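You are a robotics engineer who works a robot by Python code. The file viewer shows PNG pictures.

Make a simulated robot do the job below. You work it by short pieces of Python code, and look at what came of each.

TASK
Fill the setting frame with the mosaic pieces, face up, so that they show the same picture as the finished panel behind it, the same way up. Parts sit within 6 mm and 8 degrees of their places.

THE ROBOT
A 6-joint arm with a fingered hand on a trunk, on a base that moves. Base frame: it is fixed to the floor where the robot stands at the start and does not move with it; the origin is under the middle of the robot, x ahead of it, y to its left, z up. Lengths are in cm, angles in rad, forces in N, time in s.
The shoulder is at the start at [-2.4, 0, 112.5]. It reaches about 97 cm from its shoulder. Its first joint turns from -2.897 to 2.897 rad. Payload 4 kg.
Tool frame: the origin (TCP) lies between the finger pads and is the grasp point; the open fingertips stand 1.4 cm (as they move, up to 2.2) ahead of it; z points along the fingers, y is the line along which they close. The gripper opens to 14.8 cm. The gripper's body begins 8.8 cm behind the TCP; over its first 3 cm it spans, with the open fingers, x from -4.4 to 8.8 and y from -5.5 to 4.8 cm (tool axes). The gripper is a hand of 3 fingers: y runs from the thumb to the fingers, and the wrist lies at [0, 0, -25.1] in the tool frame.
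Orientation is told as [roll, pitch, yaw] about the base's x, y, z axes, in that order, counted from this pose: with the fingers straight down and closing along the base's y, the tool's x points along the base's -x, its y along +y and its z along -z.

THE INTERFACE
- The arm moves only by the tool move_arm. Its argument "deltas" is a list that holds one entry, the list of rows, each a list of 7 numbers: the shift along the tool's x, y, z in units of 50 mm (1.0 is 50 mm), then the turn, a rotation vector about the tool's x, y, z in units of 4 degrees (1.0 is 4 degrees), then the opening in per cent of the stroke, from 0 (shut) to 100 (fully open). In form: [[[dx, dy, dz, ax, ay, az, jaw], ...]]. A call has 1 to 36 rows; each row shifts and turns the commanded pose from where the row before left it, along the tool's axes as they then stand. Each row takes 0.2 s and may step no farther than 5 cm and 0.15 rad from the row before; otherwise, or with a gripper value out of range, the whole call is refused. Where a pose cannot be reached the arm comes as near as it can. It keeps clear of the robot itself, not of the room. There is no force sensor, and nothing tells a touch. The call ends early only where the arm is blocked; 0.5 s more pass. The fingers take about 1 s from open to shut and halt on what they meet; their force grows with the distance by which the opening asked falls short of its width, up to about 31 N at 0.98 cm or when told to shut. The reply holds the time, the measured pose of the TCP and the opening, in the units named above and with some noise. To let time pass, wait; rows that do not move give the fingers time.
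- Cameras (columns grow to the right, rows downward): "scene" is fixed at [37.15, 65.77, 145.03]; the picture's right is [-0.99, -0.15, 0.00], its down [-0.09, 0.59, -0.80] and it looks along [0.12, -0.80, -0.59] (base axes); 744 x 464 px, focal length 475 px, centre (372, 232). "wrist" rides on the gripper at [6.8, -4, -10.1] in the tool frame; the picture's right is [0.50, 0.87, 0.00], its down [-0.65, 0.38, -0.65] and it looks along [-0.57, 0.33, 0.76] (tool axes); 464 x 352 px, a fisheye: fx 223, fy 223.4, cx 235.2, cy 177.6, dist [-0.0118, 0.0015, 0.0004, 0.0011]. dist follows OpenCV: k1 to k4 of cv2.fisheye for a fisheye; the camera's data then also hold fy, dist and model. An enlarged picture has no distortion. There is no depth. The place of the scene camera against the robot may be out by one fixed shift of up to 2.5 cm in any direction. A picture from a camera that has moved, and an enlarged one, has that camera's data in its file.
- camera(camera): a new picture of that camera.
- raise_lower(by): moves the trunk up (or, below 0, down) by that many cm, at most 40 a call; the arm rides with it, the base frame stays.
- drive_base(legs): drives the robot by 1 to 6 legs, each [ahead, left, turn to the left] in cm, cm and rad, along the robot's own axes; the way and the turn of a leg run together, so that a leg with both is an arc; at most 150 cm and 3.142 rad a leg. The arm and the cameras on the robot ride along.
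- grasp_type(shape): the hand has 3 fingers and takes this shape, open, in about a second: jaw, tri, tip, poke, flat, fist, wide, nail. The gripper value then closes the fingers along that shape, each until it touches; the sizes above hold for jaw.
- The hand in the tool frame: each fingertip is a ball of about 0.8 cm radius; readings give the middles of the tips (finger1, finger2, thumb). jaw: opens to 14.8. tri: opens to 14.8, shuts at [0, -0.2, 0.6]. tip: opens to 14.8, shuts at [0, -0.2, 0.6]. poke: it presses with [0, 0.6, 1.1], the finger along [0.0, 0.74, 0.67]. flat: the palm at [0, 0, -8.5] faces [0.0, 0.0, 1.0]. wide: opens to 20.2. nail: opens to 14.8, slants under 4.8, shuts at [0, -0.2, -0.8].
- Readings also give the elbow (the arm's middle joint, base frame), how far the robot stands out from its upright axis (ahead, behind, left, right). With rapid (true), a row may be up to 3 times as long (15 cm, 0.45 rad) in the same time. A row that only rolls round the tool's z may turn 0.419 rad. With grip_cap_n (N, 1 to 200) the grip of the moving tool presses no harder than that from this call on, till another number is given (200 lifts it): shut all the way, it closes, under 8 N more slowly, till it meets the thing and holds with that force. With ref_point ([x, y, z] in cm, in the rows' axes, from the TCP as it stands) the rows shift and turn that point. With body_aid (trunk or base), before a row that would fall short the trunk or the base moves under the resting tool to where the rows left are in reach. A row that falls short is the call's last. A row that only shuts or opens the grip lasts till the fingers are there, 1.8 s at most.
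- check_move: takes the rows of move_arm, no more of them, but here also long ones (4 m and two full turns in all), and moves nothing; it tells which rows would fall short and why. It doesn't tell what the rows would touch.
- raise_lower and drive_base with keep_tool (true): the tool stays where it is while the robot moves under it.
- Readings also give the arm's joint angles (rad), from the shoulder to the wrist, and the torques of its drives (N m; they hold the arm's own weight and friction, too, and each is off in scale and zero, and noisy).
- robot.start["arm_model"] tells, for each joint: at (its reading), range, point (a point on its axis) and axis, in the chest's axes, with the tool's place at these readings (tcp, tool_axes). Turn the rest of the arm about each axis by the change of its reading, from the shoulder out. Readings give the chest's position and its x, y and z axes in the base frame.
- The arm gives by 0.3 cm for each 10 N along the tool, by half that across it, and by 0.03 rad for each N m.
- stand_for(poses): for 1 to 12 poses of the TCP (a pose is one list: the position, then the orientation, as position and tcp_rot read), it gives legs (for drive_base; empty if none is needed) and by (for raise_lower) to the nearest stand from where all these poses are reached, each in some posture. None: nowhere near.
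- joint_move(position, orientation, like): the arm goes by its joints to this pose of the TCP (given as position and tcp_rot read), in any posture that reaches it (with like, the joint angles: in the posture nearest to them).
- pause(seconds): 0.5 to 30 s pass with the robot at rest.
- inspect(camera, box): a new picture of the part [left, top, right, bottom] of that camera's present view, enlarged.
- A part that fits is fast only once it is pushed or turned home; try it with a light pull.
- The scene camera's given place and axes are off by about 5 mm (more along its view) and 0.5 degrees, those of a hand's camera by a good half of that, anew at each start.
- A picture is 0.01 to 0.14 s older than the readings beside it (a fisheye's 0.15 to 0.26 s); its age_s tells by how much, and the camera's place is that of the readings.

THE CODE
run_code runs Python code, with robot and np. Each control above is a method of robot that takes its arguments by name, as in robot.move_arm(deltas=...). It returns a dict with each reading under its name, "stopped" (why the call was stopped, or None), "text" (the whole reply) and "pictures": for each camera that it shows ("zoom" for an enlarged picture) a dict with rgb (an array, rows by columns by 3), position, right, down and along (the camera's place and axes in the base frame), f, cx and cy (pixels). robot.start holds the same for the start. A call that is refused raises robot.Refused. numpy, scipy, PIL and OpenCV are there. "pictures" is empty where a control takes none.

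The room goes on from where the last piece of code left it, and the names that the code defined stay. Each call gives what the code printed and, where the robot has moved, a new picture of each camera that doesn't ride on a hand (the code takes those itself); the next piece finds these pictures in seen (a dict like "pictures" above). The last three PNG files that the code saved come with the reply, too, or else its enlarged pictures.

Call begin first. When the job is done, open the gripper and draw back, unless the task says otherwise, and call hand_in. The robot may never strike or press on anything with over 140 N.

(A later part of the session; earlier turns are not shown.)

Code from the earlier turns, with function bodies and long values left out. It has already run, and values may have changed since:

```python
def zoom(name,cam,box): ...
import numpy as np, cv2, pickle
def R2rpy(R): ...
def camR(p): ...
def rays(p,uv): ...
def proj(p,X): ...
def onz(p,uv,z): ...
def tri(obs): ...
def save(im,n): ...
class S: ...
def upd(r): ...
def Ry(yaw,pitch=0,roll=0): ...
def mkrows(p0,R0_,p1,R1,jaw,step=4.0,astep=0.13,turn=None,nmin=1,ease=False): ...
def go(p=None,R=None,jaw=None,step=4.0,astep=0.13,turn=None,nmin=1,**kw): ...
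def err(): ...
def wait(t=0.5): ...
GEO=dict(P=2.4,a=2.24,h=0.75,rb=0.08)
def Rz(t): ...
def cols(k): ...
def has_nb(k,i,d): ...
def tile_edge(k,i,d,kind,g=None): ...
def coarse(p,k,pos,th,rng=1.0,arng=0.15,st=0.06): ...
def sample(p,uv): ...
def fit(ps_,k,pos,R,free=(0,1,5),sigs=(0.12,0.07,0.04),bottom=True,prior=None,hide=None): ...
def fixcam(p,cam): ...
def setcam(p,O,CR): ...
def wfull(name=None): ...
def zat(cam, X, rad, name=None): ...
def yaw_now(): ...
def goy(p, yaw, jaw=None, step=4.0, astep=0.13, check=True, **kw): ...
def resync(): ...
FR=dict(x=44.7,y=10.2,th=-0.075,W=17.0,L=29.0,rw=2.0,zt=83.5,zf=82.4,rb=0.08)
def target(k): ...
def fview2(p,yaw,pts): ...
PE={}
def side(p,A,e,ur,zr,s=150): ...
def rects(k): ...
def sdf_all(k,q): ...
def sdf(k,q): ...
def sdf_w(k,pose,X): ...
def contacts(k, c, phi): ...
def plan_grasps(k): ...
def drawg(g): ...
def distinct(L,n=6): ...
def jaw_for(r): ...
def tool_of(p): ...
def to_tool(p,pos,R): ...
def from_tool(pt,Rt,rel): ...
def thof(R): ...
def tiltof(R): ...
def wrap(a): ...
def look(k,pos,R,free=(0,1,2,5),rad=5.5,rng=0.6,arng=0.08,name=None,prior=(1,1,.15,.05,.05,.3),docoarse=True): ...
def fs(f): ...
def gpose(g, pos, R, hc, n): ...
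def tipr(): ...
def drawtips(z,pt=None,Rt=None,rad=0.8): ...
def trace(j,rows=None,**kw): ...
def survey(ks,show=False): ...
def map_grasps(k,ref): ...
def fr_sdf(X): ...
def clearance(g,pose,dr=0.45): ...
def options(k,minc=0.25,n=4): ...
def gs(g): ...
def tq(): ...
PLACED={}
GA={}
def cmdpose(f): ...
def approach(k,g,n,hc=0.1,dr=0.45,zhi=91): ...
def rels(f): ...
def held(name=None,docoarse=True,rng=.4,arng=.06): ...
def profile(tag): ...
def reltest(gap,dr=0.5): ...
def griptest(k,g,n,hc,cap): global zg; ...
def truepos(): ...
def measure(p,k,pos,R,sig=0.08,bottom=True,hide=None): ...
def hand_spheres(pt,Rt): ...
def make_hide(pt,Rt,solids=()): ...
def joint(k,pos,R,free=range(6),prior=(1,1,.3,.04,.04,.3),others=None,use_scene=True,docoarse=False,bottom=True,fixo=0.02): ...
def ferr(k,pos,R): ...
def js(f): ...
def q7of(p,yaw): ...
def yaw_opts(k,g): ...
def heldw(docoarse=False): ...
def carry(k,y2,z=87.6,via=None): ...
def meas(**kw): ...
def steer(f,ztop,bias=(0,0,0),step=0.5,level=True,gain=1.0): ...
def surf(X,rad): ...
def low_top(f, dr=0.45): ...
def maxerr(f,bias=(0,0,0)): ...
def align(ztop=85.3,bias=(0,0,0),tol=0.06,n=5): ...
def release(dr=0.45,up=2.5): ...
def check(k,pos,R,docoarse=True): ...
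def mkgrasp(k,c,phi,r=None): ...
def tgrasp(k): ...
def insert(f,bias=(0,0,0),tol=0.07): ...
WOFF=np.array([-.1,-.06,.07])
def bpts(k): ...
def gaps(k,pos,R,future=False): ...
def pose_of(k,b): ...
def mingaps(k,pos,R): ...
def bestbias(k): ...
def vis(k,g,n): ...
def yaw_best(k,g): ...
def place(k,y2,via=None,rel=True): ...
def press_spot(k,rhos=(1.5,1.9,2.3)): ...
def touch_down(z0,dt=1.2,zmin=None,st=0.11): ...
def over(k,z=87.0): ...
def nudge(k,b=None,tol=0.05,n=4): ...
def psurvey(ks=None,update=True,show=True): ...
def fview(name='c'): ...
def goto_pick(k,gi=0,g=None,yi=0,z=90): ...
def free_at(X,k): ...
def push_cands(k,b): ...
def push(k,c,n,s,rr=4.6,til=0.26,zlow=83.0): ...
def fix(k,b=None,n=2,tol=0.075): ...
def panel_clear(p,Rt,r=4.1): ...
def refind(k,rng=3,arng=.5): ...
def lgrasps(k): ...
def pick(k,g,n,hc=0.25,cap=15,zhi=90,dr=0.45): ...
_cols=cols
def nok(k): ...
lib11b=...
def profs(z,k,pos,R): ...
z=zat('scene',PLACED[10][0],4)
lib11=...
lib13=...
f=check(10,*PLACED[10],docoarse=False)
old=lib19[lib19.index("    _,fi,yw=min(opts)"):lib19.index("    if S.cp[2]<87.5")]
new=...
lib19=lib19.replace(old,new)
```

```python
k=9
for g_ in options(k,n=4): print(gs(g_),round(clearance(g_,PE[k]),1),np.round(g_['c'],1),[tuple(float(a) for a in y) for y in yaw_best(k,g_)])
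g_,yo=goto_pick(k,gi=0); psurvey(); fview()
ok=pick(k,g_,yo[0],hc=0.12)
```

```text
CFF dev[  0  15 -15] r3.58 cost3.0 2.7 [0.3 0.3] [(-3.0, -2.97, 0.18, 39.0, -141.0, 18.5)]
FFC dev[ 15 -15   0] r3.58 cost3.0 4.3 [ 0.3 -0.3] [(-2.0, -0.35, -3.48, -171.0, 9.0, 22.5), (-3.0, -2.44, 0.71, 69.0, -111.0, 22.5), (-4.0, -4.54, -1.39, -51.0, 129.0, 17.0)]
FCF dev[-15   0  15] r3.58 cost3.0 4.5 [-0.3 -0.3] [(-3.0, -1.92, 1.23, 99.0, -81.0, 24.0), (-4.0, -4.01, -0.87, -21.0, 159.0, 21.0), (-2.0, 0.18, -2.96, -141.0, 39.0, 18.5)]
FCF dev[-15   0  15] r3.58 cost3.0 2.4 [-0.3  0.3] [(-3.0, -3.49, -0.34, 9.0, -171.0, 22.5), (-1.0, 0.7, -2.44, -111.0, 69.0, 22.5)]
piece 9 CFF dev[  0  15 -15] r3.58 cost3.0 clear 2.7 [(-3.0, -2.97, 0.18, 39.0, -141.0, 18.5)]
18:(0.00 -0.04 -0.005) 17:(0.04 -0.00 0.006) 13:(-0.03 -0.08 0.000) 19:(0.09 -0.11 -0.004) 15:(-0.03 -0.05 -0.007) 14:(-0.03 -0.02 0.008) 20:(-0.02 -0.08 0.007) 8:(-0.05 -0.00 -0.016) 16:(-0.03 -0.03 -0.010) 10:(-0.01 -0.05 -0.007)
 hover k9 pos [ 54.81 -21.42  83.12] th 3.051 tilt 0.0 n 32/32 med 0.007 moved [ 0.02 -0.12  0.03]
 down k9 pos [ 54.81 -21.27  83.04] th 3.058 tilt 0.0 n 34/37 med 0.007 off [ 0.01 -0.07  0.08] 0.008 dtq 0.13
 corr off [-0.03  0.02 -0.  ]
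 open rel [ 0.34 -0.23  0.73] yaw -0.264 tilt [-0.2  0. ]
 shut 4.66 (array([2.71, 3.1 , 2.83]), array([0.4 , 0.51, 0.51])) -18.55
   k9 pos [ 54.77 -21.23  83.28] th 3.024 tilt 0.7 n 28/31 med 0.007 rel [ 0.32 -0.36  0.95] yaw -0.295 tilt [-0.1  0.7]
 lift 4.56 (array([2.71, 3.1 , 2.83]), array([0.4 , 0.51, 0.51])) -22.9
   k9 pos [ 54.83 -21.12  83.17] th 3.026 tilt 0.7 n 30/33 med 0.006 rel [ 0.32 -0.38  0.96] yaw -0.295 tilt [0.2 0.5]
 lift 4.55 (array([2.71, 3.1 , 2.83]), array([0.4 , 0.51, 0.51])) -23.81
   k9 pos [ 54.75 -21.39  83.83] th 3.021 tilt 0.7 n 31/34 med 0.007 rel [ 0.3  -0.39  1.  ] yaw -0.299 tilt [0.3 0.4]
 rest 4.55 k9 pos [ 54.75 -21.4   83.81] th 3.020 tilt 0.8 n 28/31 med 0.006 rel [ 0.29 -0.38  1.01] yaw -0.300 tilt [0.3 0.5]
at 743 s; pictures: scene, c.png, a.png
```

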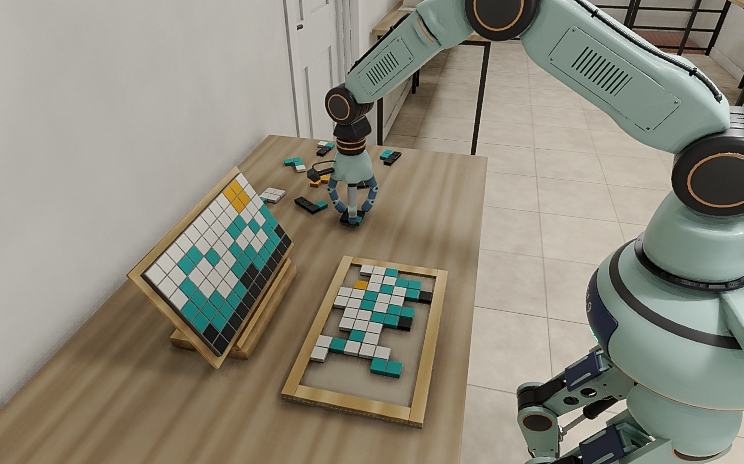

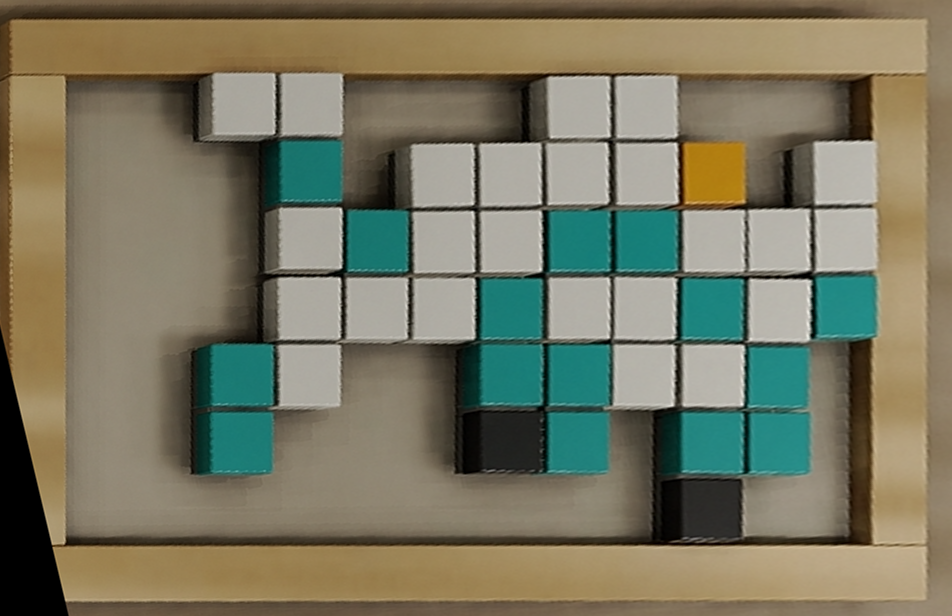

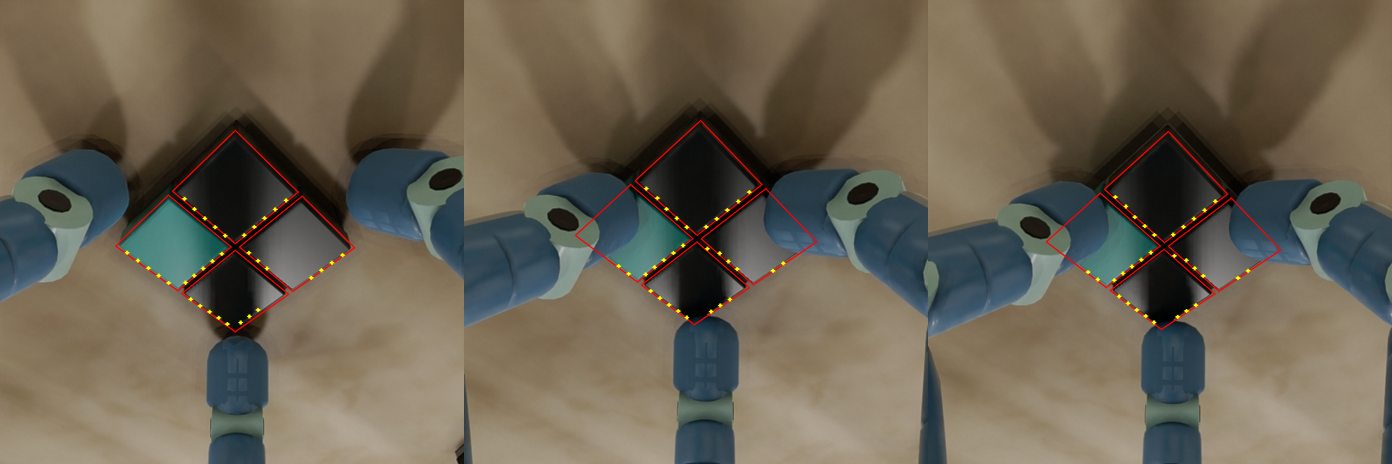

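```python
f=place(k,yo[2],via=(44,-8,-1.7))
```

```text
bias [ 0.039 -0.034  0.001] {'rail': 0.16, 18: 0.15}
 carried k9 pos [40.   23.05 86.2 ] th -0.132 tilt 2.8 n 34/36 med 0.004 rel [-0.16 -0.21  1.48] yaw -0.309 tilt [ 2.8 -0.1] 4.52
 high k9 d [0.13 0.13 2.63] a -0.054 tilt [3.4 0.7] st {'fr': (102, 102), 'pl': (103, 103), 'w': (32, 35), 's': (13, 22)} sd [0.01  0.014 0.019] cam [ 0.01  0.04 -0.11]
 hover k9 d [0.1  0.01 1.33] a -0.003 tilt [-0.   0.2] st {'fr': (141, 141), 'pl': (135, 135), 'w': (32, 35), 's': (15, 22)} sd [0.01  0.01  0.013] cam [ 0.05 -0.02 -0.11]
 hover k9 d [ 0.04 -0.05  1.39] a 0.004 tilt [ 0.1 -0.4] st {'fr': (133, 133), 'pl': (129, 129), 'w': (33, 36), 's': (15, 22)} sd [0.01  0.011 0.013] cam [ 0.02 -0.08  0.03]
 low top 84.42 tq -18.47
 in k9 d [ 0.04 -0.08  1.01] a 0.003 tilt [0.1 0.2] st {'fr': (134, 134), 'pl': (94, 94), 'w': (32, 36), 's': (15, 22)} sd [0.01  0.01  0.013] cam [ 0.03 -0.12 -0.06] dtq -0.4 drel [ 0.  0. -0.]
 in k9 d [ 0.04 -0.07  0.55] a 0.003 tilt [0.1 0.3] st {'fr': (135, 135), 'pl': (124, 124), 'w': (32, 36), 's': (15, 22)} sd [0.01  0.01  0.014] cam [-0.01 -0.09 -0.03] dtq -0.0 drel [ 0.   -0.   -0.01]
 gaps {'rail': 0.17, 18: 0.11}
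 set k9 d [ 0.03 -0.11  0.1 ] a -0.025 tilt [ 0.9 -2.5] st {'fr': (119, 119), 'pl': (96, 96), 'w': (20, 30), 's': (23, 27)} sd [0.01  0.01  0.012] cam [-0.02  0.01 -0.1 ]
  moved 10 [0.04 0.03 0.  ]
 gaps {'rail': 0.1, 18: 0.06}
at 761 s; pictures: scene, a.png, b.png
```

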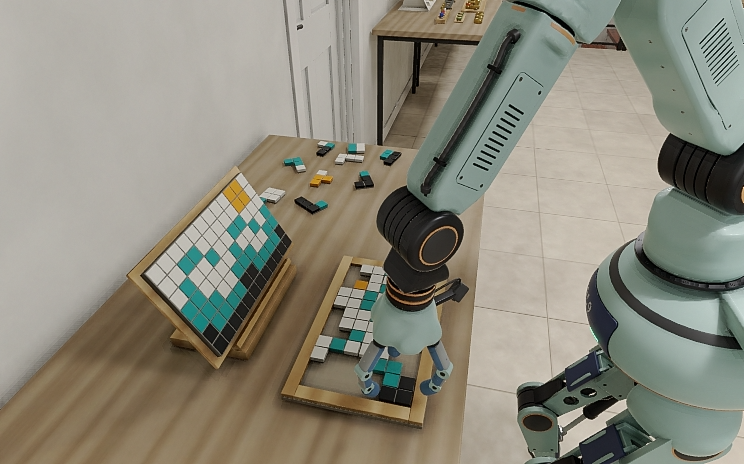

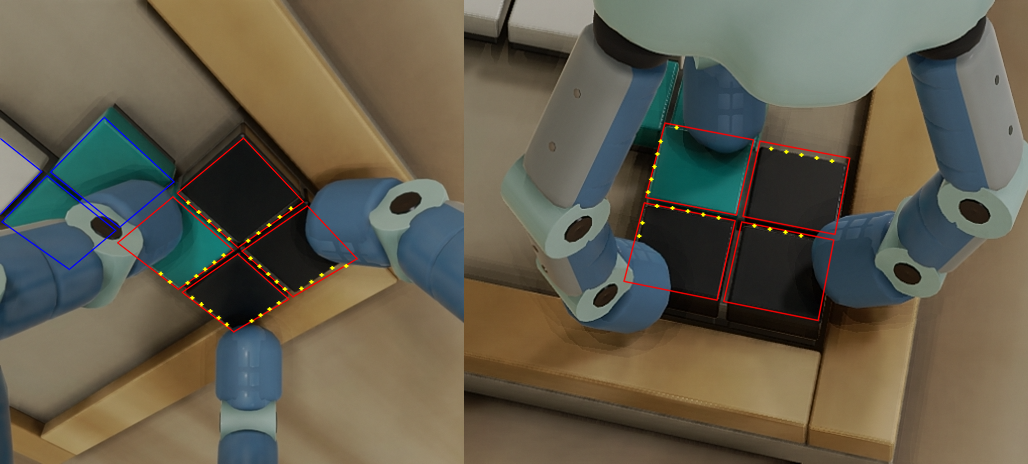

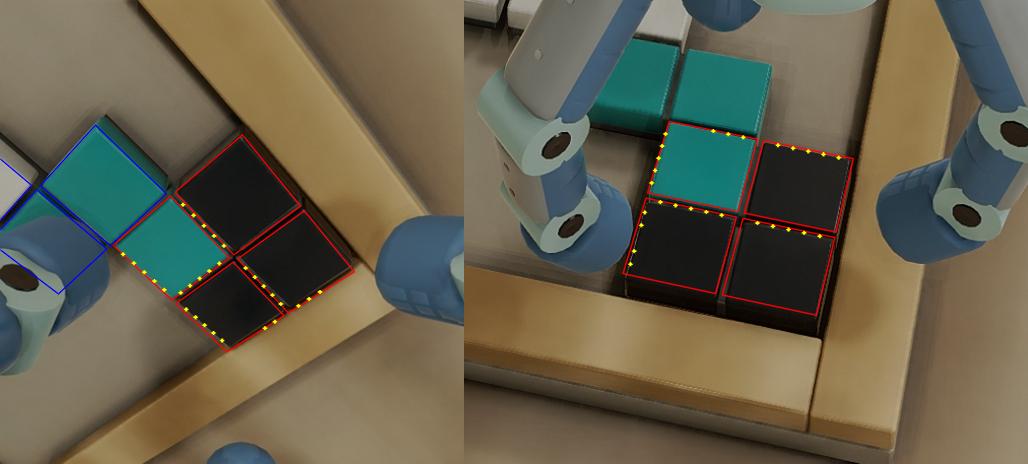

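```python
go(S.cp+[0,0,2],jaw=70,step=1); wait(.7)
pos=np.r_[PLACED[9][0][:2],83.9]
f=joint(9,pos,Rz(FR['th']),free=(0,1,5),bottom=False,docoarse=True); print(js(f)); save(f['im'],'a')
z=zat('wrist',pos,3.6); setcam(z,f['p']['position'],camR(f['p'])); profs(z,9,f['pos'],f['R'])
z2=zat('scene',pos,3.6); profs(z2,9,f['pos'],f['R'])
gam=lambda im:(255*(im/255.)**.55).astype(np.uint8)
save(np.hstack([gam(z['rgb']),gam(z2['rgb'])]),'b')
```

```text
k9 d [-0.01 -0.15  0.  ] a -0.007 tilt [0. 0.] st {'fr': (143, 143), 'pl': (102, 102), 'w': (24, 24), 's': (29, 30)} sd [0.006 0.008 0.003] cam [ 0.07  0.01 -0.07]
0 0 nb 0.34 [23 23 23 24 24 25 27 25 44 54 55 54 39 31 55 82 94]
0 1 nb 0.32 [23 23 23 23 23 23 23 24 22 31 37 36 40 31  7  9 17]
0 2    -0.23 [ 21  21  21  22  34  38  28  29  49  33  33  37  31   9  23  66 106]
0 3    -0.22 [21 22 24 28 30 25 41 59 56 53 44 42 54 60 67 71 80]
1 0 nb 0.33 [22 22 22 21 21 22 22 24 22 44 40 41 38 11  7 13 28]
1 1    0.44 [ 23  24  24  24  24  24  24  24  24  52  34  28  25  28  57  90 105]
1 2    -0.22 [23 24 26 32 36 34 26 52 47 36 37 37 17  7 11 41 76]
1 3 nb -0.34 [24 24 25 25 23 14  8  9 39 39 36 41 23 23 24 23 23]
3 0    0.44 [24 24 25 24 25 25 26 26 39 77 71 76 81 84 85 88 98]
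3 1    0.42 [24 24 24 24 24 24 24 24 36 46 22 27 27 27 62 83 97]
3 2 nb -0.34 [20 21 25 30 30 21  8  7 21 42 41 42 38 22 24 22 21]
3 3 nb -0.33 [24 25 27 29 26 19 10  8 23 39 35 32 66 79 89 90 90]
0 0 nb 0.09 [30 30 29 30 32 31 22 20 37 35 48 53 53 54 63 87 97]
0 1 nb -0.58 [31 31 31 31 30 24 19  8  5  5  3 22 34 33 32 32 31]
0 2    -0.06 [ 34  34  34  34  36  57  36  26  49  56  16   9  10   9  43  75 101]
0 3    0.6 [ 32  32  33  33  34  34  43  91  94  97 100 100 101 105 107 107 108]
1 0 nb 0.09 [25 26 25 26 27 29 26 18 26 34 34 40 43 43 22 15 24]
1 1    -0.56 [25 25 25 25 24 21 20 18 20 24 24 19 15 14 14 10  9]
1 2    -0.06 [28 29 29 28 42 34 23 33 57 29  8 10 10  9 18 48 76]
1 3 nb 0.58 [31 31 31 31 31 32 32 34 31  5  5  5  6 16 21 29 31]
3 0    0.13 [23 23 24 24 26 27 27 21 56 33 23 24 35 36 42 53 53]
3 1    -0.56 [23 23 23 23 22 19 19 18 21 24 24 19 15 12 12 11  8]
3 2 nb -0.1 [24 24 25 24 36 35 17 16 40 43 40 36 31 33 16 24 28]
3 3 nb 0.57 [25 25 26 25 26 27 28 30 34 21 12 15 30 47 69 79 88]
at 762 s; pictures: scene, a.png, b.png
```

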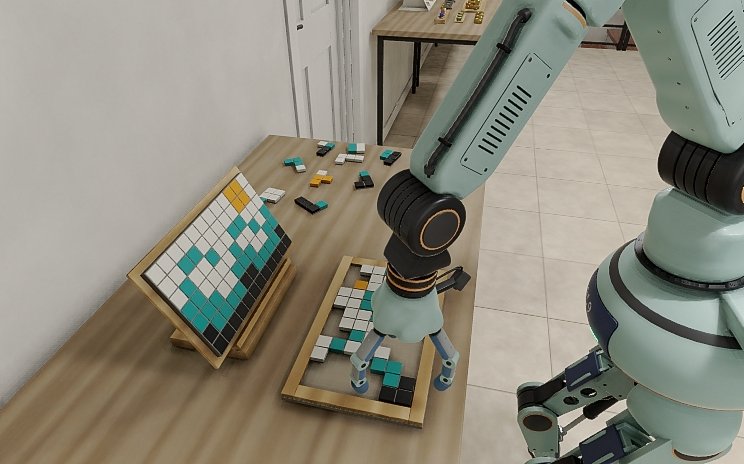

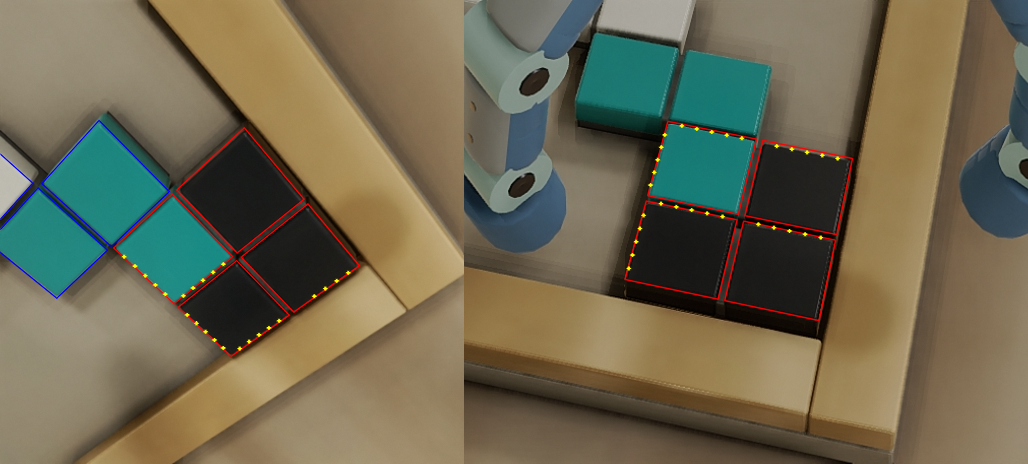

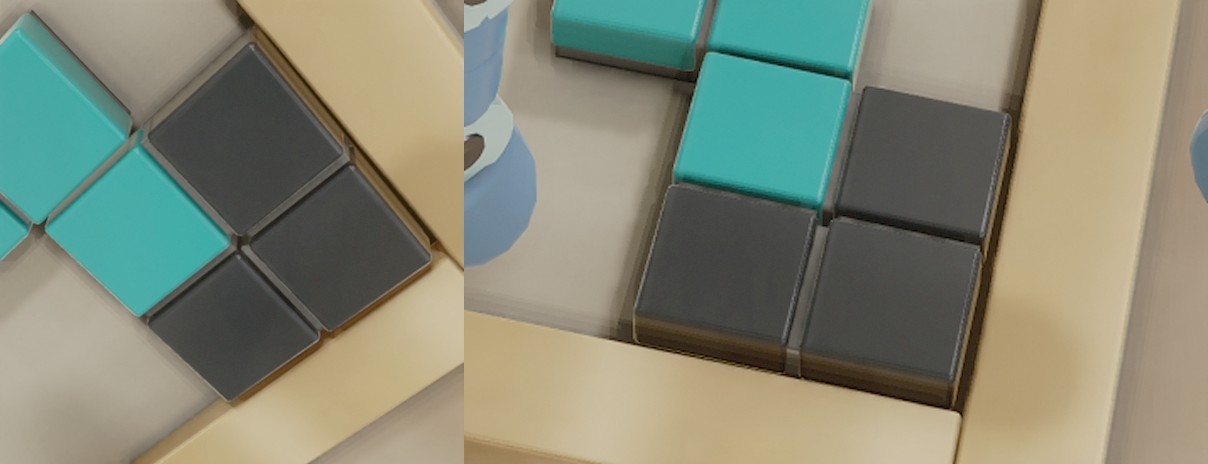

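```python
lib11=lib11.replace("                            if fa<0.35: continue\n                            gs=-gs; thr=3","                            thr=2.6\n                            if fa>0.56: gs=-gs\n                            elif fa>0.47 or fa<0.12 or pr[:4].mean()>38: continue"); exec(lib11)
PLACED[9]=(f['pos'],f['R'])
f=check(9,*PLACED[9],docoarse=False)
fix(9,n=2,b=(-0.02,0.02,0))
```

```text
set k9 d [-0.01 -0.16  0.01] a -0.007 tilt [-0.3 -1. ] st {'fr': (143, 143), 'pl': (103, 103), 'w': (39, 39), 's': (30, 30)} sd [0.007 0.01  0.012] cam [ 0.08 -0.04 -0.03]
 flat k9 d [-0.   -0.15  0.  ] a -0.010 tilt [0. 0.] st {'fr': (144, 144), 'pl': (105, 105), 'w': (39, 39), 's': (30, 30)} sd [0.006 0.009 0.003] cam [ 0.07 -0.04 -0.05]
 error 0.17 [(np.float64(0.09), array([-1. , -2.3]), array([ 0., -1.]), np.float64(0.15))]
  push done -0.01 of 0.15 gap 0.16 z 83.15 dtq -0.4 [ 0.   -0.15] (34, 35) (26, 30)
  push done 0.10 of 0.15 gap -0.04 z 83.16 dtq -0.5 [ 0.   -0.06] (34, 35) (28, 29)
  push done 0.10 of 0.15 gap -0.04 z 83.15 dtq -0.4 [ 0.   -0.06] (34, 35) (27, 29)
  push done 0.10 of 0.15 gap -0.04 z 83.16 dtq -0.4 [ 0.   -0.07] (34, 35) (25, 28)
  push done 0.16 of 0.15 gap -0.07 z 83.14 dtq -0.5 [ 0.   -0.01] (34, 35) (27, 28)
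 set k9 d [-0.02 -0.02  0.02] a -0.026 tilt [-1.1 -1.5] st {'fr': (170, 170), 'pl': (14, 14), 'w': (28, 30), 's': (30, 30)} sd [0.008 0.01  0.012] cam [-0.01 -0.19  0.08]
 gaps {'rail': 0.06, 18: 0.17}
 error 0.07 []
at 774 s; pictures: scene, a.png, b.png
```

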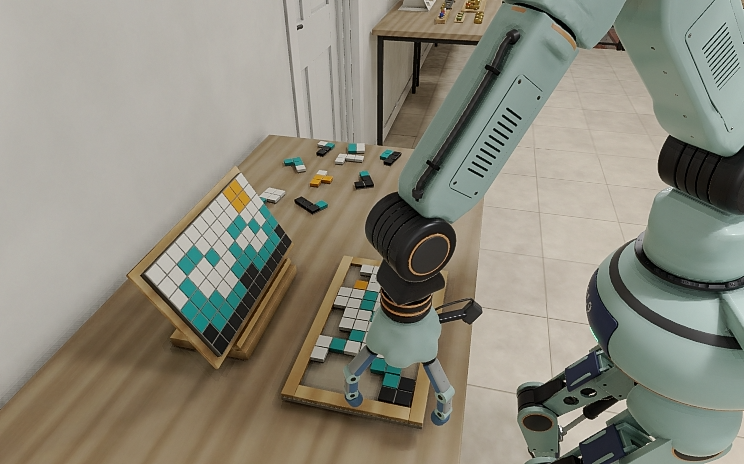

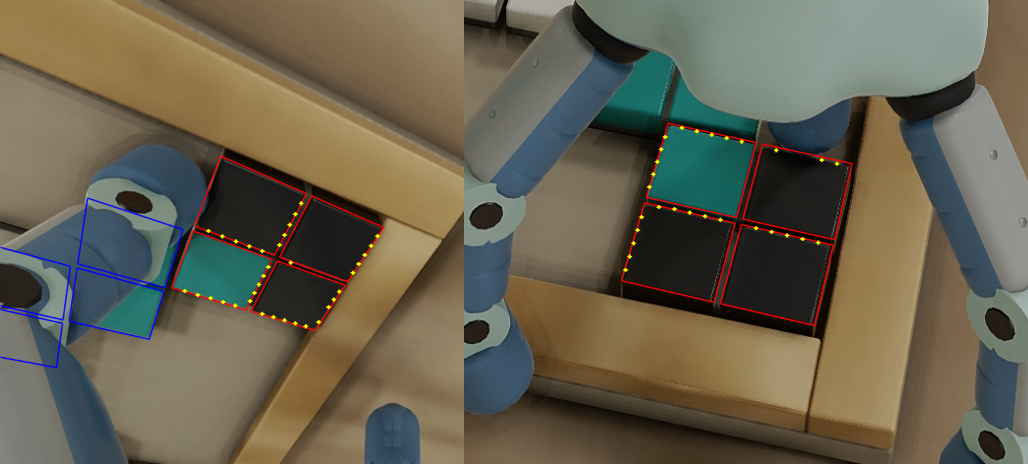

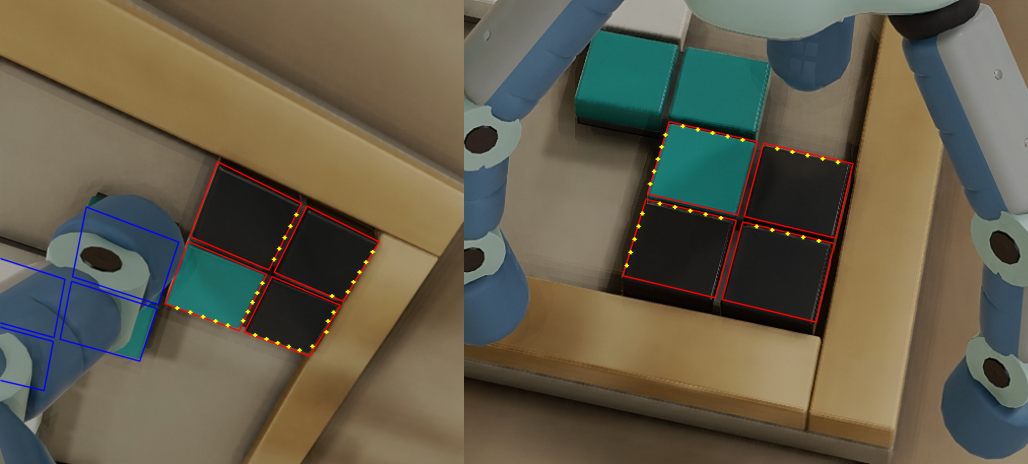

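```python
PLACED[9]=(np.r_[PLACED[9][0][:2],83.9],Rz(thof(PLACED[9][1])))
go(S.cp+[0,0,8],jaw=100,step=2); goy((34,-20,100),-2.2,step=3.5); goy((14,-42,104),-2.6,step=3.5); wait(.5)
psurvey()
U1=wfull(); 
goy((12,-42,100),-0.3,step=3); wait(.5); U2=wfull()
save(np.hstack([cv2.resize(u['rgb'],None,fx=2,fy=2,interpolation=cv2.INTER_CUBIC) for u in (U1,U2)]),'a')
zoom('b','scene',[440,150,744,464])
```

```text
18:(0.00 -0.07 0.001) 17:(0.04 -0.00 0.006) 13:(-0.03 -0.08 -0.000) 19:(0.09 -0.11 -0.003) 15:(-0.02 -0.05 -0.007) 14:(-0.03 -0.02 0.008) 20:(-0.02 -0.08 0.008) 8:(-0.05 -0.00 -0.016) 16:(-0.03 -0.03 -0.010) 10:(-0.01 -0.05 -0.007) 9:(-0.00 -0.02 -0.025) n23/30
at 786 s; pictures: scene, a.png, b.png
```

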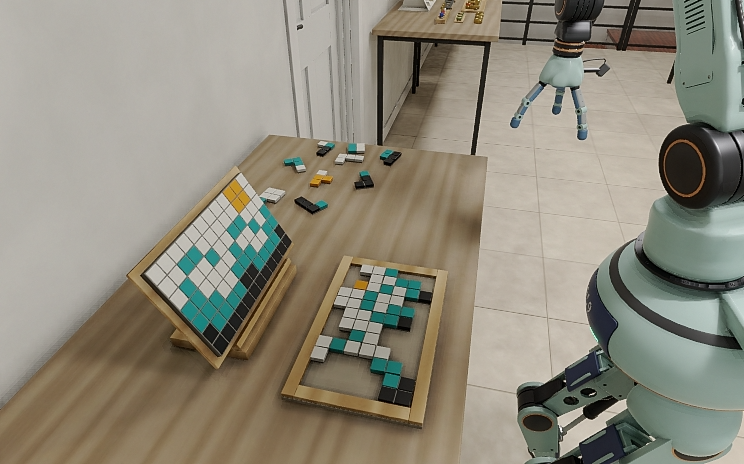

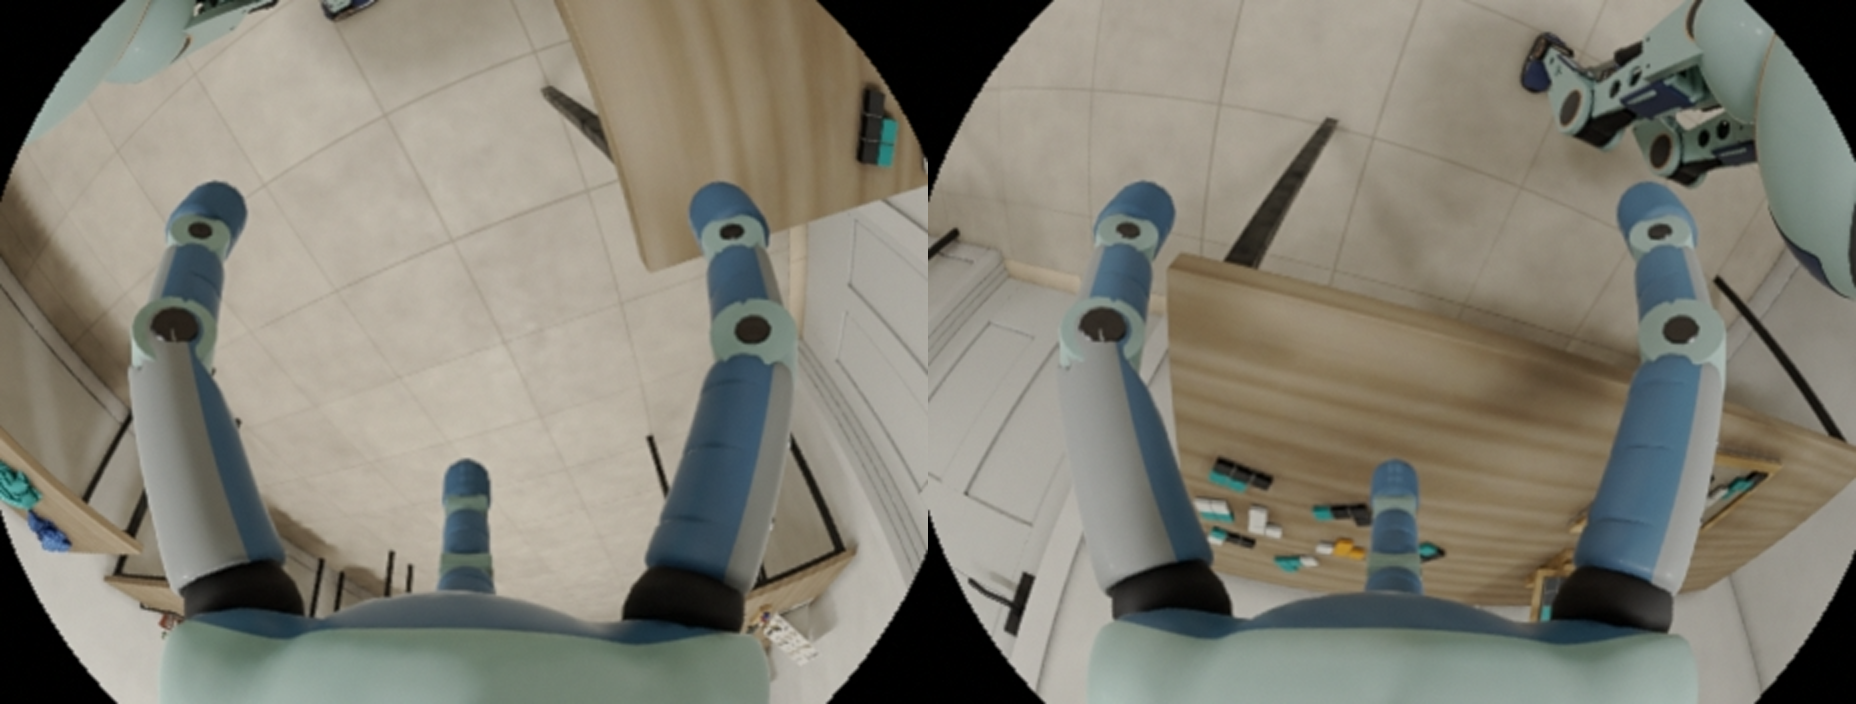

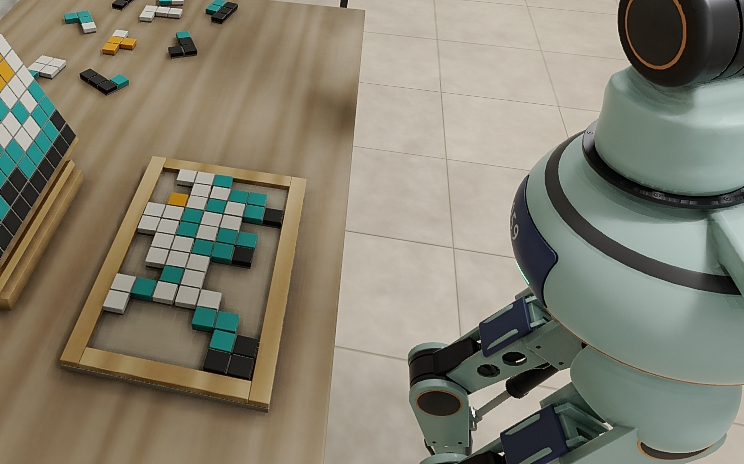

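```python
print('leg foot',onz(U1,[(272,46)],0),onz(U2,[(201.5,61)],0))
sc0=fixcam(dict(robot.camera(camera='scene')['pictures']['scene']),'scene')
for px in [(586,295),(590,320),(605,350)]:
    d=rays(sc0,px)[0]; print('belly',px,(sc0['position']+d*(0-sc0['position'][1])/d[1]).round(1))
print('right knee',tri([(sc0,(521,388)),(U2,((1590-928)/2,70))]))
print('right foot',onz(U2,[((1525-928)/2,40),((1540-928)/2,18)],3))
print(S.r['stands out'],S.r['chest position'])
r=upd(robot.raise_lower(by=-6)); print(r['text'])
```

```text
leg foot [[ 27.19209391 -54.03277252   0.        ]] [[ 27.9977445  -54.39213226   0.        ]]
belly (586, 295) [ 9.   0.  85.6]
belly (590, 320) [ 6.9  0.  79.7]
belly (605, 350) [ 2.3  0.  72.3]
right knee (array([ 11.00745057, -11.12274655,  43.13813018]), [np.float64(0.5831603510142449), np.float64(0.583160351014241)])
right foot [[  5.71084698 -12.59384931   3.        ]
 [ -6.09820361 -12.45083454   3.        ]]
[26.0, 27.8, 35.7, 50.8] [-5.36, 0.02, 112.86]
clock: 787.6
position: [11.99, -41.81, 93.89]
tcp_rot: [0.002, 0.007, -0.3]
width: 14.67
shape: jaw
fingertips: [[7.12, 4.17, 0.64], [-7.11, 4.09, 0.57], [-0.01, -8.15, 0.58]]
joint angles: [1.267, 0.314, 0.0, 1.957, 0.22, 0.838, -2.681]
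joint torques: [1.15, -15.02, -0.66, -4.21, -0.36, -0.01, 0.16]
elbow: [7.01, -14.52, 139.75]
trunk travel left (down, up): [-21.5, 10.2]
robot x, y, heading: [0.05, -0.06, 0.001]
stands out: [26.0, 30.5, 35.7, 50.9]
chest position: [-6.58, 0.04, 106.8]
chest axes: [[0.9848, 0.0, -0.1735], [0.0, 1.0, 0.0], [0.1735, 0.0, 0.9848]]
at 788 s; pictures: scene
```

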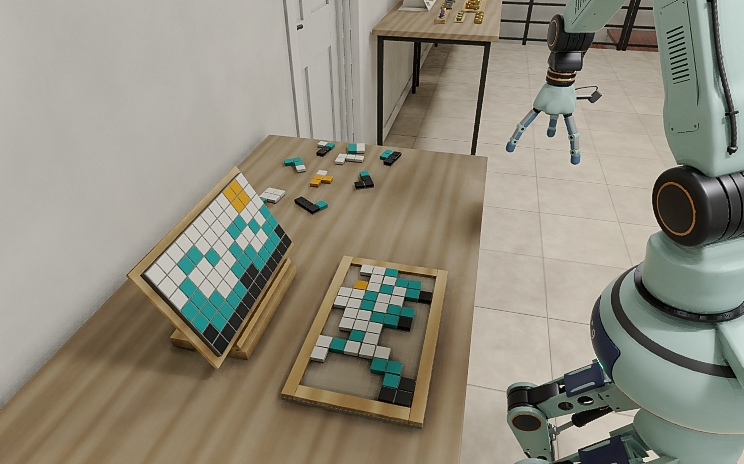

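```python
r=upd(robot.raise_lower(by=6)); print(S.pos,r['chest position'])
r=upd(robot.drive_base(legs=[[0,-22,0]])); print(r['stopped'],r['robot x, y, heading'],S.pos)
if not r['stopped']:
    r=upd(robot.drive_base(legs=[[10,0,0]])); print(r['text'])
```

```text
[ 11.76 -41.92  99.76] [-5.49, 0.03, 112.92]
None [-0.34, -21.55, -0.003] [ 11.71 -63.74  99.87]
clock: 793.1
position: [21.63, -63.83, 99.87]
tcp_rot: [0.006, -0.002, -0.305]
width: 14.67
shape: jaw
fingertips: [[7.12, 4.17, 0.64], [-7.11, 4.09, 0.57], [-0.01, -8.15, 0.58]]
joint angles: [1.281, 0.325, 0.0, 1.974, 0.182, 0.819, -2.674]
joint torques: [0.78, -14.57, -1.0, -3.58, -0.44, -0.21, 0.14]
elbow: [16.26, -36.68, 145.8]
trunk travel left (down, up): [-27.5, 4.2]
robot x, y, heading: [10.39, -21.59, -0.002]
stands out: [26.0, 27.7, 35.7, 50.8]
chest position: [4.61, -21.9, 112.87]
chest axes: [[0.9911, -0.0048, -0.1328], [0.0048, 1.0, 0.0], [0.1328, -0.0006, 0.9911]]
at 793 s; pictures: scene
```

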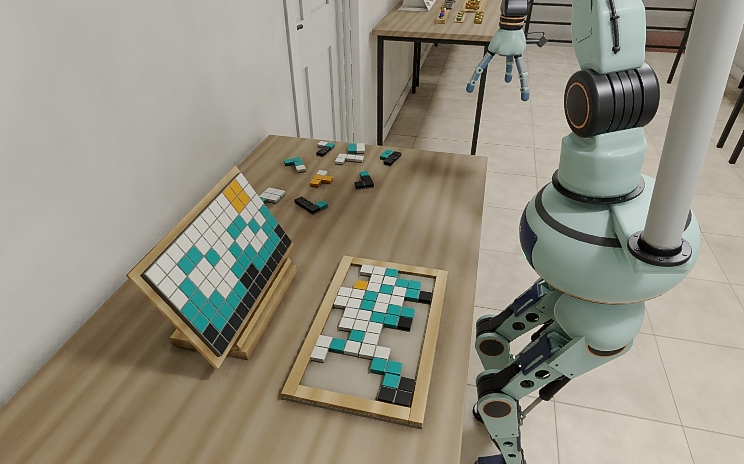

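```python
resync(); S.jaw=100; goy((45,-40,98),-1.2,step=3.5); print(err(),S.q)
def reach(p,yw):
    y0=yaw_now(); ym=(y0+yw)/2; ph=np.r_[p[:2],90]
    rows=mkrows(S.cp,S.cR,S.cp,Ry(ym),S.jaw,10,.4)+mkrows(S.cp,Ry(ym),ph,Ry(yw),S.jaw,10,.4)+mkrows(ph,Ry(yw),p,Ry(yw),S.jaw,3,.4)
    t=robot.check_move(deltas=[rows])['text'].split('\n')[0]; return 'ok' if 'every' in t else t[:120]
for k in (1,2,3,4,5,6,7,11,12):
    O_=[tgrasp(k)] if k==5 else (options(k,n=2) or GA[k][:1])
    for g_ in O_:
        Y=yaw_best(k,g_); y=Y[0]; p,yw=gpose(g_,*PE[k],0.15,y[0])
        print(k,gs(g_),'clr',round(clearance(g_,PE[k]),1),np.round(p,1),reach(p,yw),reach(target(k)+[0,0,1],y[2]),'panel',panel_clear(p,Ry(yw)),[tuple(float(a) for a in y) for y in Y])
```

```text
(array([ 0.14, -0.13, -0.04]), array([-0.0033,  0.003 ,  0.003 ])) [ 0.461  0.223  0.     2.075  0.082  0.728 -0.897]
1 FCF dev[-15  -2  15] r3.59 cost3.1 clr 3.2 [ 75.5 -27.9  83.8] ok ok panel 10.0 [(-3.0, -2.59, 0.71, 61.0, -111.0, 36.0), (-2.0, -0.49, -3.48, -179.0, 9.0, 33.0)]
1 FFF dev[  3 -27  33] r3.59 cost3.3 clr 2.2 [ 76.1 -27.9  83.8] ok ok panel 8.3 [(-3.0, -2.27, 1.02, 79.0, -93.0, 33.0), (-2.0, -0.18, -3.17, -161.0, 27.0, 29.0)]
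2 FVF dev[-15   0  15] r2.30 cost1.9 clr 3.6 [ 75.  -46.1  83.8] ok ok panel 31.3 [(-1.0, 0.75, -1.39, -108.0, 129.0, 22.0), (-3.0, -3.44, 0.71, 12.0, -111.0, 18.0)]
2 FFF dev[-30  30   0] r2.25 cost4.7 clr 2.7 [ 72.8 -42.7  83.8] ok ok panel 27.8 [(-1.0, -0.56, -2.7, 177.0, 54.0, 21.0), (-2.0, -2.66, 1.49, 57.0, -66.0, 14.0)]
3 FVF dev[-15   0  15] r2.30 cost1.9 clr 2.3 [ 68.4 -56.5  83.8] ok ok panel 41.8 [(1.0, -0.01, 1.75, -152.0, -51.0, 20.5), (0.0, -2.11, -0.34, 88.0, -171.0, 18.0), (-1.0, -4.2, -2.44, -32.0, 69.0, 17.5)]
3 FFF dev[-30  30   0] r2.25 cost4.7 clr 1.6 [ 69.2 -52.5  83.8] ok ok panel 34.6 [(0.0, -1.32, 0.44, 133.0, -126.0, 18.5), (-1.0, -3.42, -1.65, 13.0, 114.0, 12.0)]
4 FVF dev[-15   0  15] r2.30 cost1.9 clr 5.9 [ 64.5 -24.2  83.8] ok ok panel 4.8 [(0.0, -1.96, 0.18, 97.0, -141.0, 18.5), (-1.0, -4.05, -1.91, -23.0, 99.0, 16.5)]
4 FFF dev[-30  30   0] r2.25 cost4.7 clr 1.8 [ 67.9 -26.5  83.8] ok ok panel 10.9 [(0.0, -1.17, 0.97, 142.0, -96.0, 24.5), (-1.0, -3.27, -1.13, 22.0, 144.0, 17.0), (1.0, 0.92, -3.22, -98.0, 24.0, 12.0)]
5 man dev[0 0 0] r2.48 cost0.0 clr 2.9 [ 65.9 -37.8  83.8] ok ok panel 23.1 [(0.0, -0.63, -0.6, 173.0, 174.0, 25.0), (-1.0, -2.72, -2.7, 53.0, 54.0, 22.0)]
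6 FVF dev[-15   0  15] r2.30 cost1.9 clr -0.4 [ 62.7 -50.1  83.8] ok ok panel 36.4 [(-2.0, -4.52, -2.96, -50.0, 39.0, 22.0), (0.0, -0.33, 1.23, -170.0, -81.0, 21.0), (-1.0, -2.43, -0.87, 70.0, 159.0, 18.0)]
7 FFC dev[ 15 -15   0] r3.58 cost3.0 clr 0.4 [ 59.9 -56.8  83.8] ok ok panel 42.6 [(0.0, -0.61, 0.71, 174.0, -111.0, 27.0), (-1.0, -2.7, -1.39, 54.0, 129.0, 23.0)]
7 FCF dev[-15   0  15] r3.58 cost3.0 clr 1.6 [ 59.8 -56.2  83.8] ok ok panel 36.2 [(-1.0, -2.18, -0.87, 84.0, 159.0, 27.0), (0.0, -0.09, 1.23, -156.0, -81.0, 27.0), (-2.0, -4.27, -2.96, -36.0, 39.0, 23.0)]
11 FVF dev[-15   0  15] r2.30 cost1.9 clr 5.1 [ 53.9 -37.3  83.8] ok ok panel 24.1 [(0.0, -0.92, 0.18, 156.0, -141.0, 18.5), (-1.0, -3.02, -1.91, 36.0, 99.0, 14.5)]
11 FFF dev[-30  30   0] r2.25 cost4.7 clr 3.7 [ 55.2 -41.2  83.8] ok ok panel 25.2 [(-1.0, -1.71, -0.6, 111.0, 174.0, 24.5), (0.0, 0.39, 1.49, -129.0, -66.0, 17.5), (-2.0, -3.8, -2.7, -9.0, 54.0, 14.0)]
12 FCF dev[-15  -2  15] r3.59 cost3.1 clr 1.6 [ 50.3 -53.1  83.8] ok ok panel 35.7 [(-1.0, -2.15, -1.91, 86.0, 99.0, 30.0), (0.0, -0.06, 0.18, -154.0, -141.0, 22.5)]
12 FFF dev[  3 -27  33] r3.59 cost3.3 clr 1.7 [ 49.9 -52.8  83.8] ok ok panel 35.3 [(-1.0, -2.46, -2.23, 68.0, 81.0, 30.0), (-2.0, -4.56, 1.96, -52.0, -39.0, 26.0), (0.0, -0.37, -0.13, -172.0, -159.0, 22.5)]
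at 796 s; pictures: scene
```

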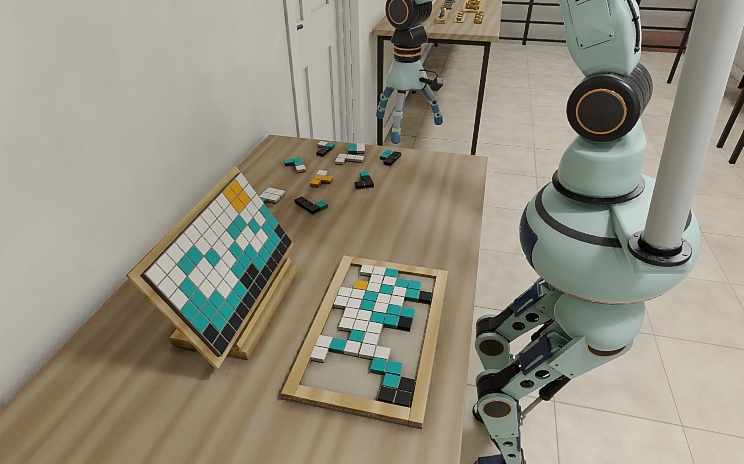

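```python
goy((44,8,90),0.0,jaw=70,step=3.5); wait(.7)
p=zat('wrist',PLACED[14][0],6); b=coarse(p,14,PLACED[14][0],thof(PLACED[14][1]),rng=1.0,arng=.04); print(b[1]-PLACED[14][0]+WOFF)
f=joint(14,*PLACED[14],free=(0,1,5),bottom=False); print(js(f),f['cam'][3:].round(4))
k=12; g_,yo=goto_pick(k,gi=0,yi=1); psurvey()
ok=pick(k,g_,yo[0],hc=0.15)
```

```text
[-0.15 -0.06  0.07]
k14 d [-0.03 -0.03  0.  ] a 0.009 tilt [0. 0.] st {'fr': (147, 147), 'pl': (484, 485), 'w': (50, 50), 's': (45, 45)} sd [0.004 0.005 0.002] cam [ 0.09 -0.03 -0.03] [ 0.0008 -0.0012  0.0011]
piece 12 FCF dev[-15  -2  15] r3.59 cost3.1 clear 1.6 [(-1.0, -2.15, -1.91, 86.0, 99.0, 30.0), (0.0, -0.06, 0.18, -154.0, -141.0, 22.5)]
18:(-0.00 -0.07 0.001) 17:(0.04 -0.00 0.007) 13:(-0.03 -0.08 0.000) 19:(0.08 -0.11 -0.003) 15:(-0.03 -0.05 -0.006) 14:(-0.03 -0.03 0.009) 20:(-0.02 -0.08 0.007) 8:(-0.05 -0.00 -0.016) 16:(-0.03 -0.03 -0.010) 10:(-0.01 -0.06 -0.006) 9:(-0.00 -0.02 -0.026) n24/30
 hover k12 pos [ 49.85 -52.46  83.15] th -0.321 tilt 0.0 n 49/49 med 0.005 moved [-0.03  0.07  0.06]
 down k12 pos [ 49.89 -52.48  82.99] th -0.321 tilt 0.0 n 49/49 med 0.005 off [ 0.02  0.03 -0.11] -0.002 dtq -0.4
 corr off [ 0.02  0.03 -0.02]
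 open rel [0.45 0.57 0.77] yaw -0.265 tilt [0.  0.2]
 shut 4.82 (array([2.99, 2.95, 2.71]), array([0.53, 0.6 , 0.36])) -15.64
   k12 pos [ 49.88 -52.47  83.11] th -0.321 tilt 0.6 n 41/41 med 0.005 rel [0.51 0.49 1.05] yaw -0.264 tilt [0.1 0.6]
 lift 4.75 (array([3.02, 2.95, 2.71]), array([0.53, 0.6 , 0.36])) -19.54
   k12 pos [ 49.88 -52.48  83.11] th -0.319 tilt 0.4 n 43/43 med 0.005 rel [0.51 0.49 1.07] yaw -0.262 tilt [0.1 0.4]
 lift 4.73 (array([2.99, 2.95, 2.71]), array([0.46, 0.6 , 0.36])) -20.9
   k12 pos [ 49.94 -52.6   83.74] th -0.321 tilt 0.1 n 43/43 med 0.005 rel [0.5  0.45 1.08] yaw -0.263 tilt [ 0.  -0.1]
 rest 4.73 k12 pos [ 49.95 -52.6   83.74] th -0.320 tilt 0.2 n 43/43 med 0.005 rel [0.5  0.45 1.08] yaw -0.262 tilt [ 0.  -0.1]
at 818 s; pictures: scene, a.png
```

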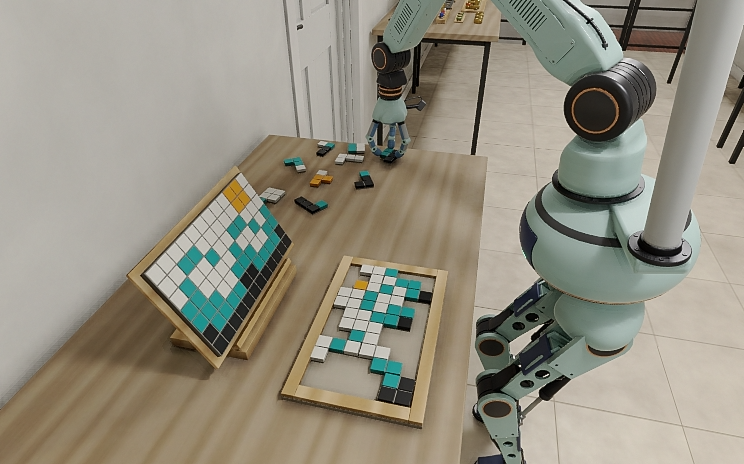

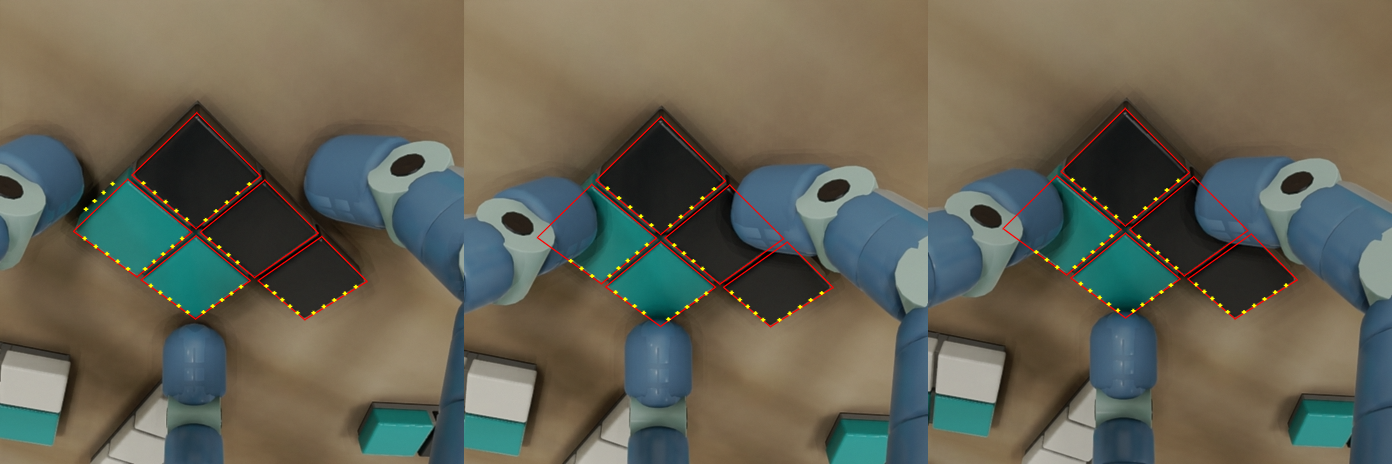

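```python
WOFF=np.array([-.03,-.06,.04])
f=place(k,yo[2])
```

```text
bias [ 0.019 -0.047  0.001] {'rail': 0.14, 9: 0.19, 18: 0.14}
 carried k12 pos [39.12 16.41 86.43] th -0.078 tilt 0.7 n 36/36 med 0.002 rel [0.38 0.46 1.21] yaw -0.254 tilt [ 0.5 -0.5] 4.69
 high k12 d [ 0.26 -0.01  2.59] a 0.005 tilt [ 0.5 -0.9] st {'fr': (128, 128), 'pl': (293, 293), 'w': (36, 36), 's': (35, 35)} sd [0.006 0.01  0.012] cam [ 0.01 -0.05 -0.02]
 hover k12 d [ 0.04 -0.1   1.38] a 0.007 tilt [0.3 0.1] st {'fr': (157, 157), 'pl': (362, 362), 'w': (38, 38), 's': (36, 36)} sd [0.006 0.011 0.013] cam [-0.14 -0.1   0.  ]
 hover k12 d [ 0.07 -0.09  1.36] a -0.002 tilt [-0.2 -0. ] st {'fr': (152, 152), 'pl': (360, 360), 'w': (38, 38), 's': (36, 36)} sd [0.006 0.011 0.013] cam [-0.01 -0.04  0.07]
 low top 84.32 tq -19.65
 in k12 d [-0.03  0.1   0.96] a -0.003 tilt [-0.1 -0. ] st {'fr': (150, 150), 'pl': (360, 360), 'w': (40, 40), 's': (36, 36)} sd [0.006 0.011 0.013] cam [ 0.1  -0.08 -0.02] dtq -0.1 drel [-0. -0. -0.]
 in k12 d [ 0.03 -0.13  0.44] a 0.002 tilt [-0.3 -0. ] st {'fr': (146, 146), 'pl': (366, 366), 'w': (40, 40), 's': (30, 32)} sd [0.008 0.011 0.014] cam [-0.1  -0.    0.02] dtq -0.1 drel [-0.01 -0.    0.01]
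 in k12 d [-0.02 -0.02  0.42] a 0.004 tilt [-0.  0.] st {'fr': (141, 141), 'pl': (358, 358), 'w': (40, 40), 's': (27, 32)} sd [0.008 0.011 0.013] cam [ 0.03 -0.1   0.15] dtq -0.3
 gaps {'rail': 0.09, 9: 0.17, 18: 0.1}
 set k12 d [-0.01 -0.13 -0.  ] a -0.017 tilt [-0.2 -0.5] st {'fr': (133, 133), 'pl': (356, 356), 'w': (44, 44), 's': (36, 40)} sd [0.006 0.013 0.015] cam [-0.04 -0.04  0.02]
 flat k12 d [-0.   -0.12  0.  ] a -0.020 tilt [0. 0.] st {'fr': (134, 134), 'pl': (345, 345), 'w': (44, 44), 's': (35, 40)} sd [0.005 0.007 0.002] cam [-0.04 -0.03  0.02]
  moved 18 [ 0.05 -0.02  0.  ]
  moved 19 [ 0.02 -0.04  0.  ]
  moved 9 [0.03 0.07 0.  ]
 gaps {'rail': 0.07, 9: 0.34, 18: 0.15}
at 837 s; pictures: scene, a.png, b.png
```

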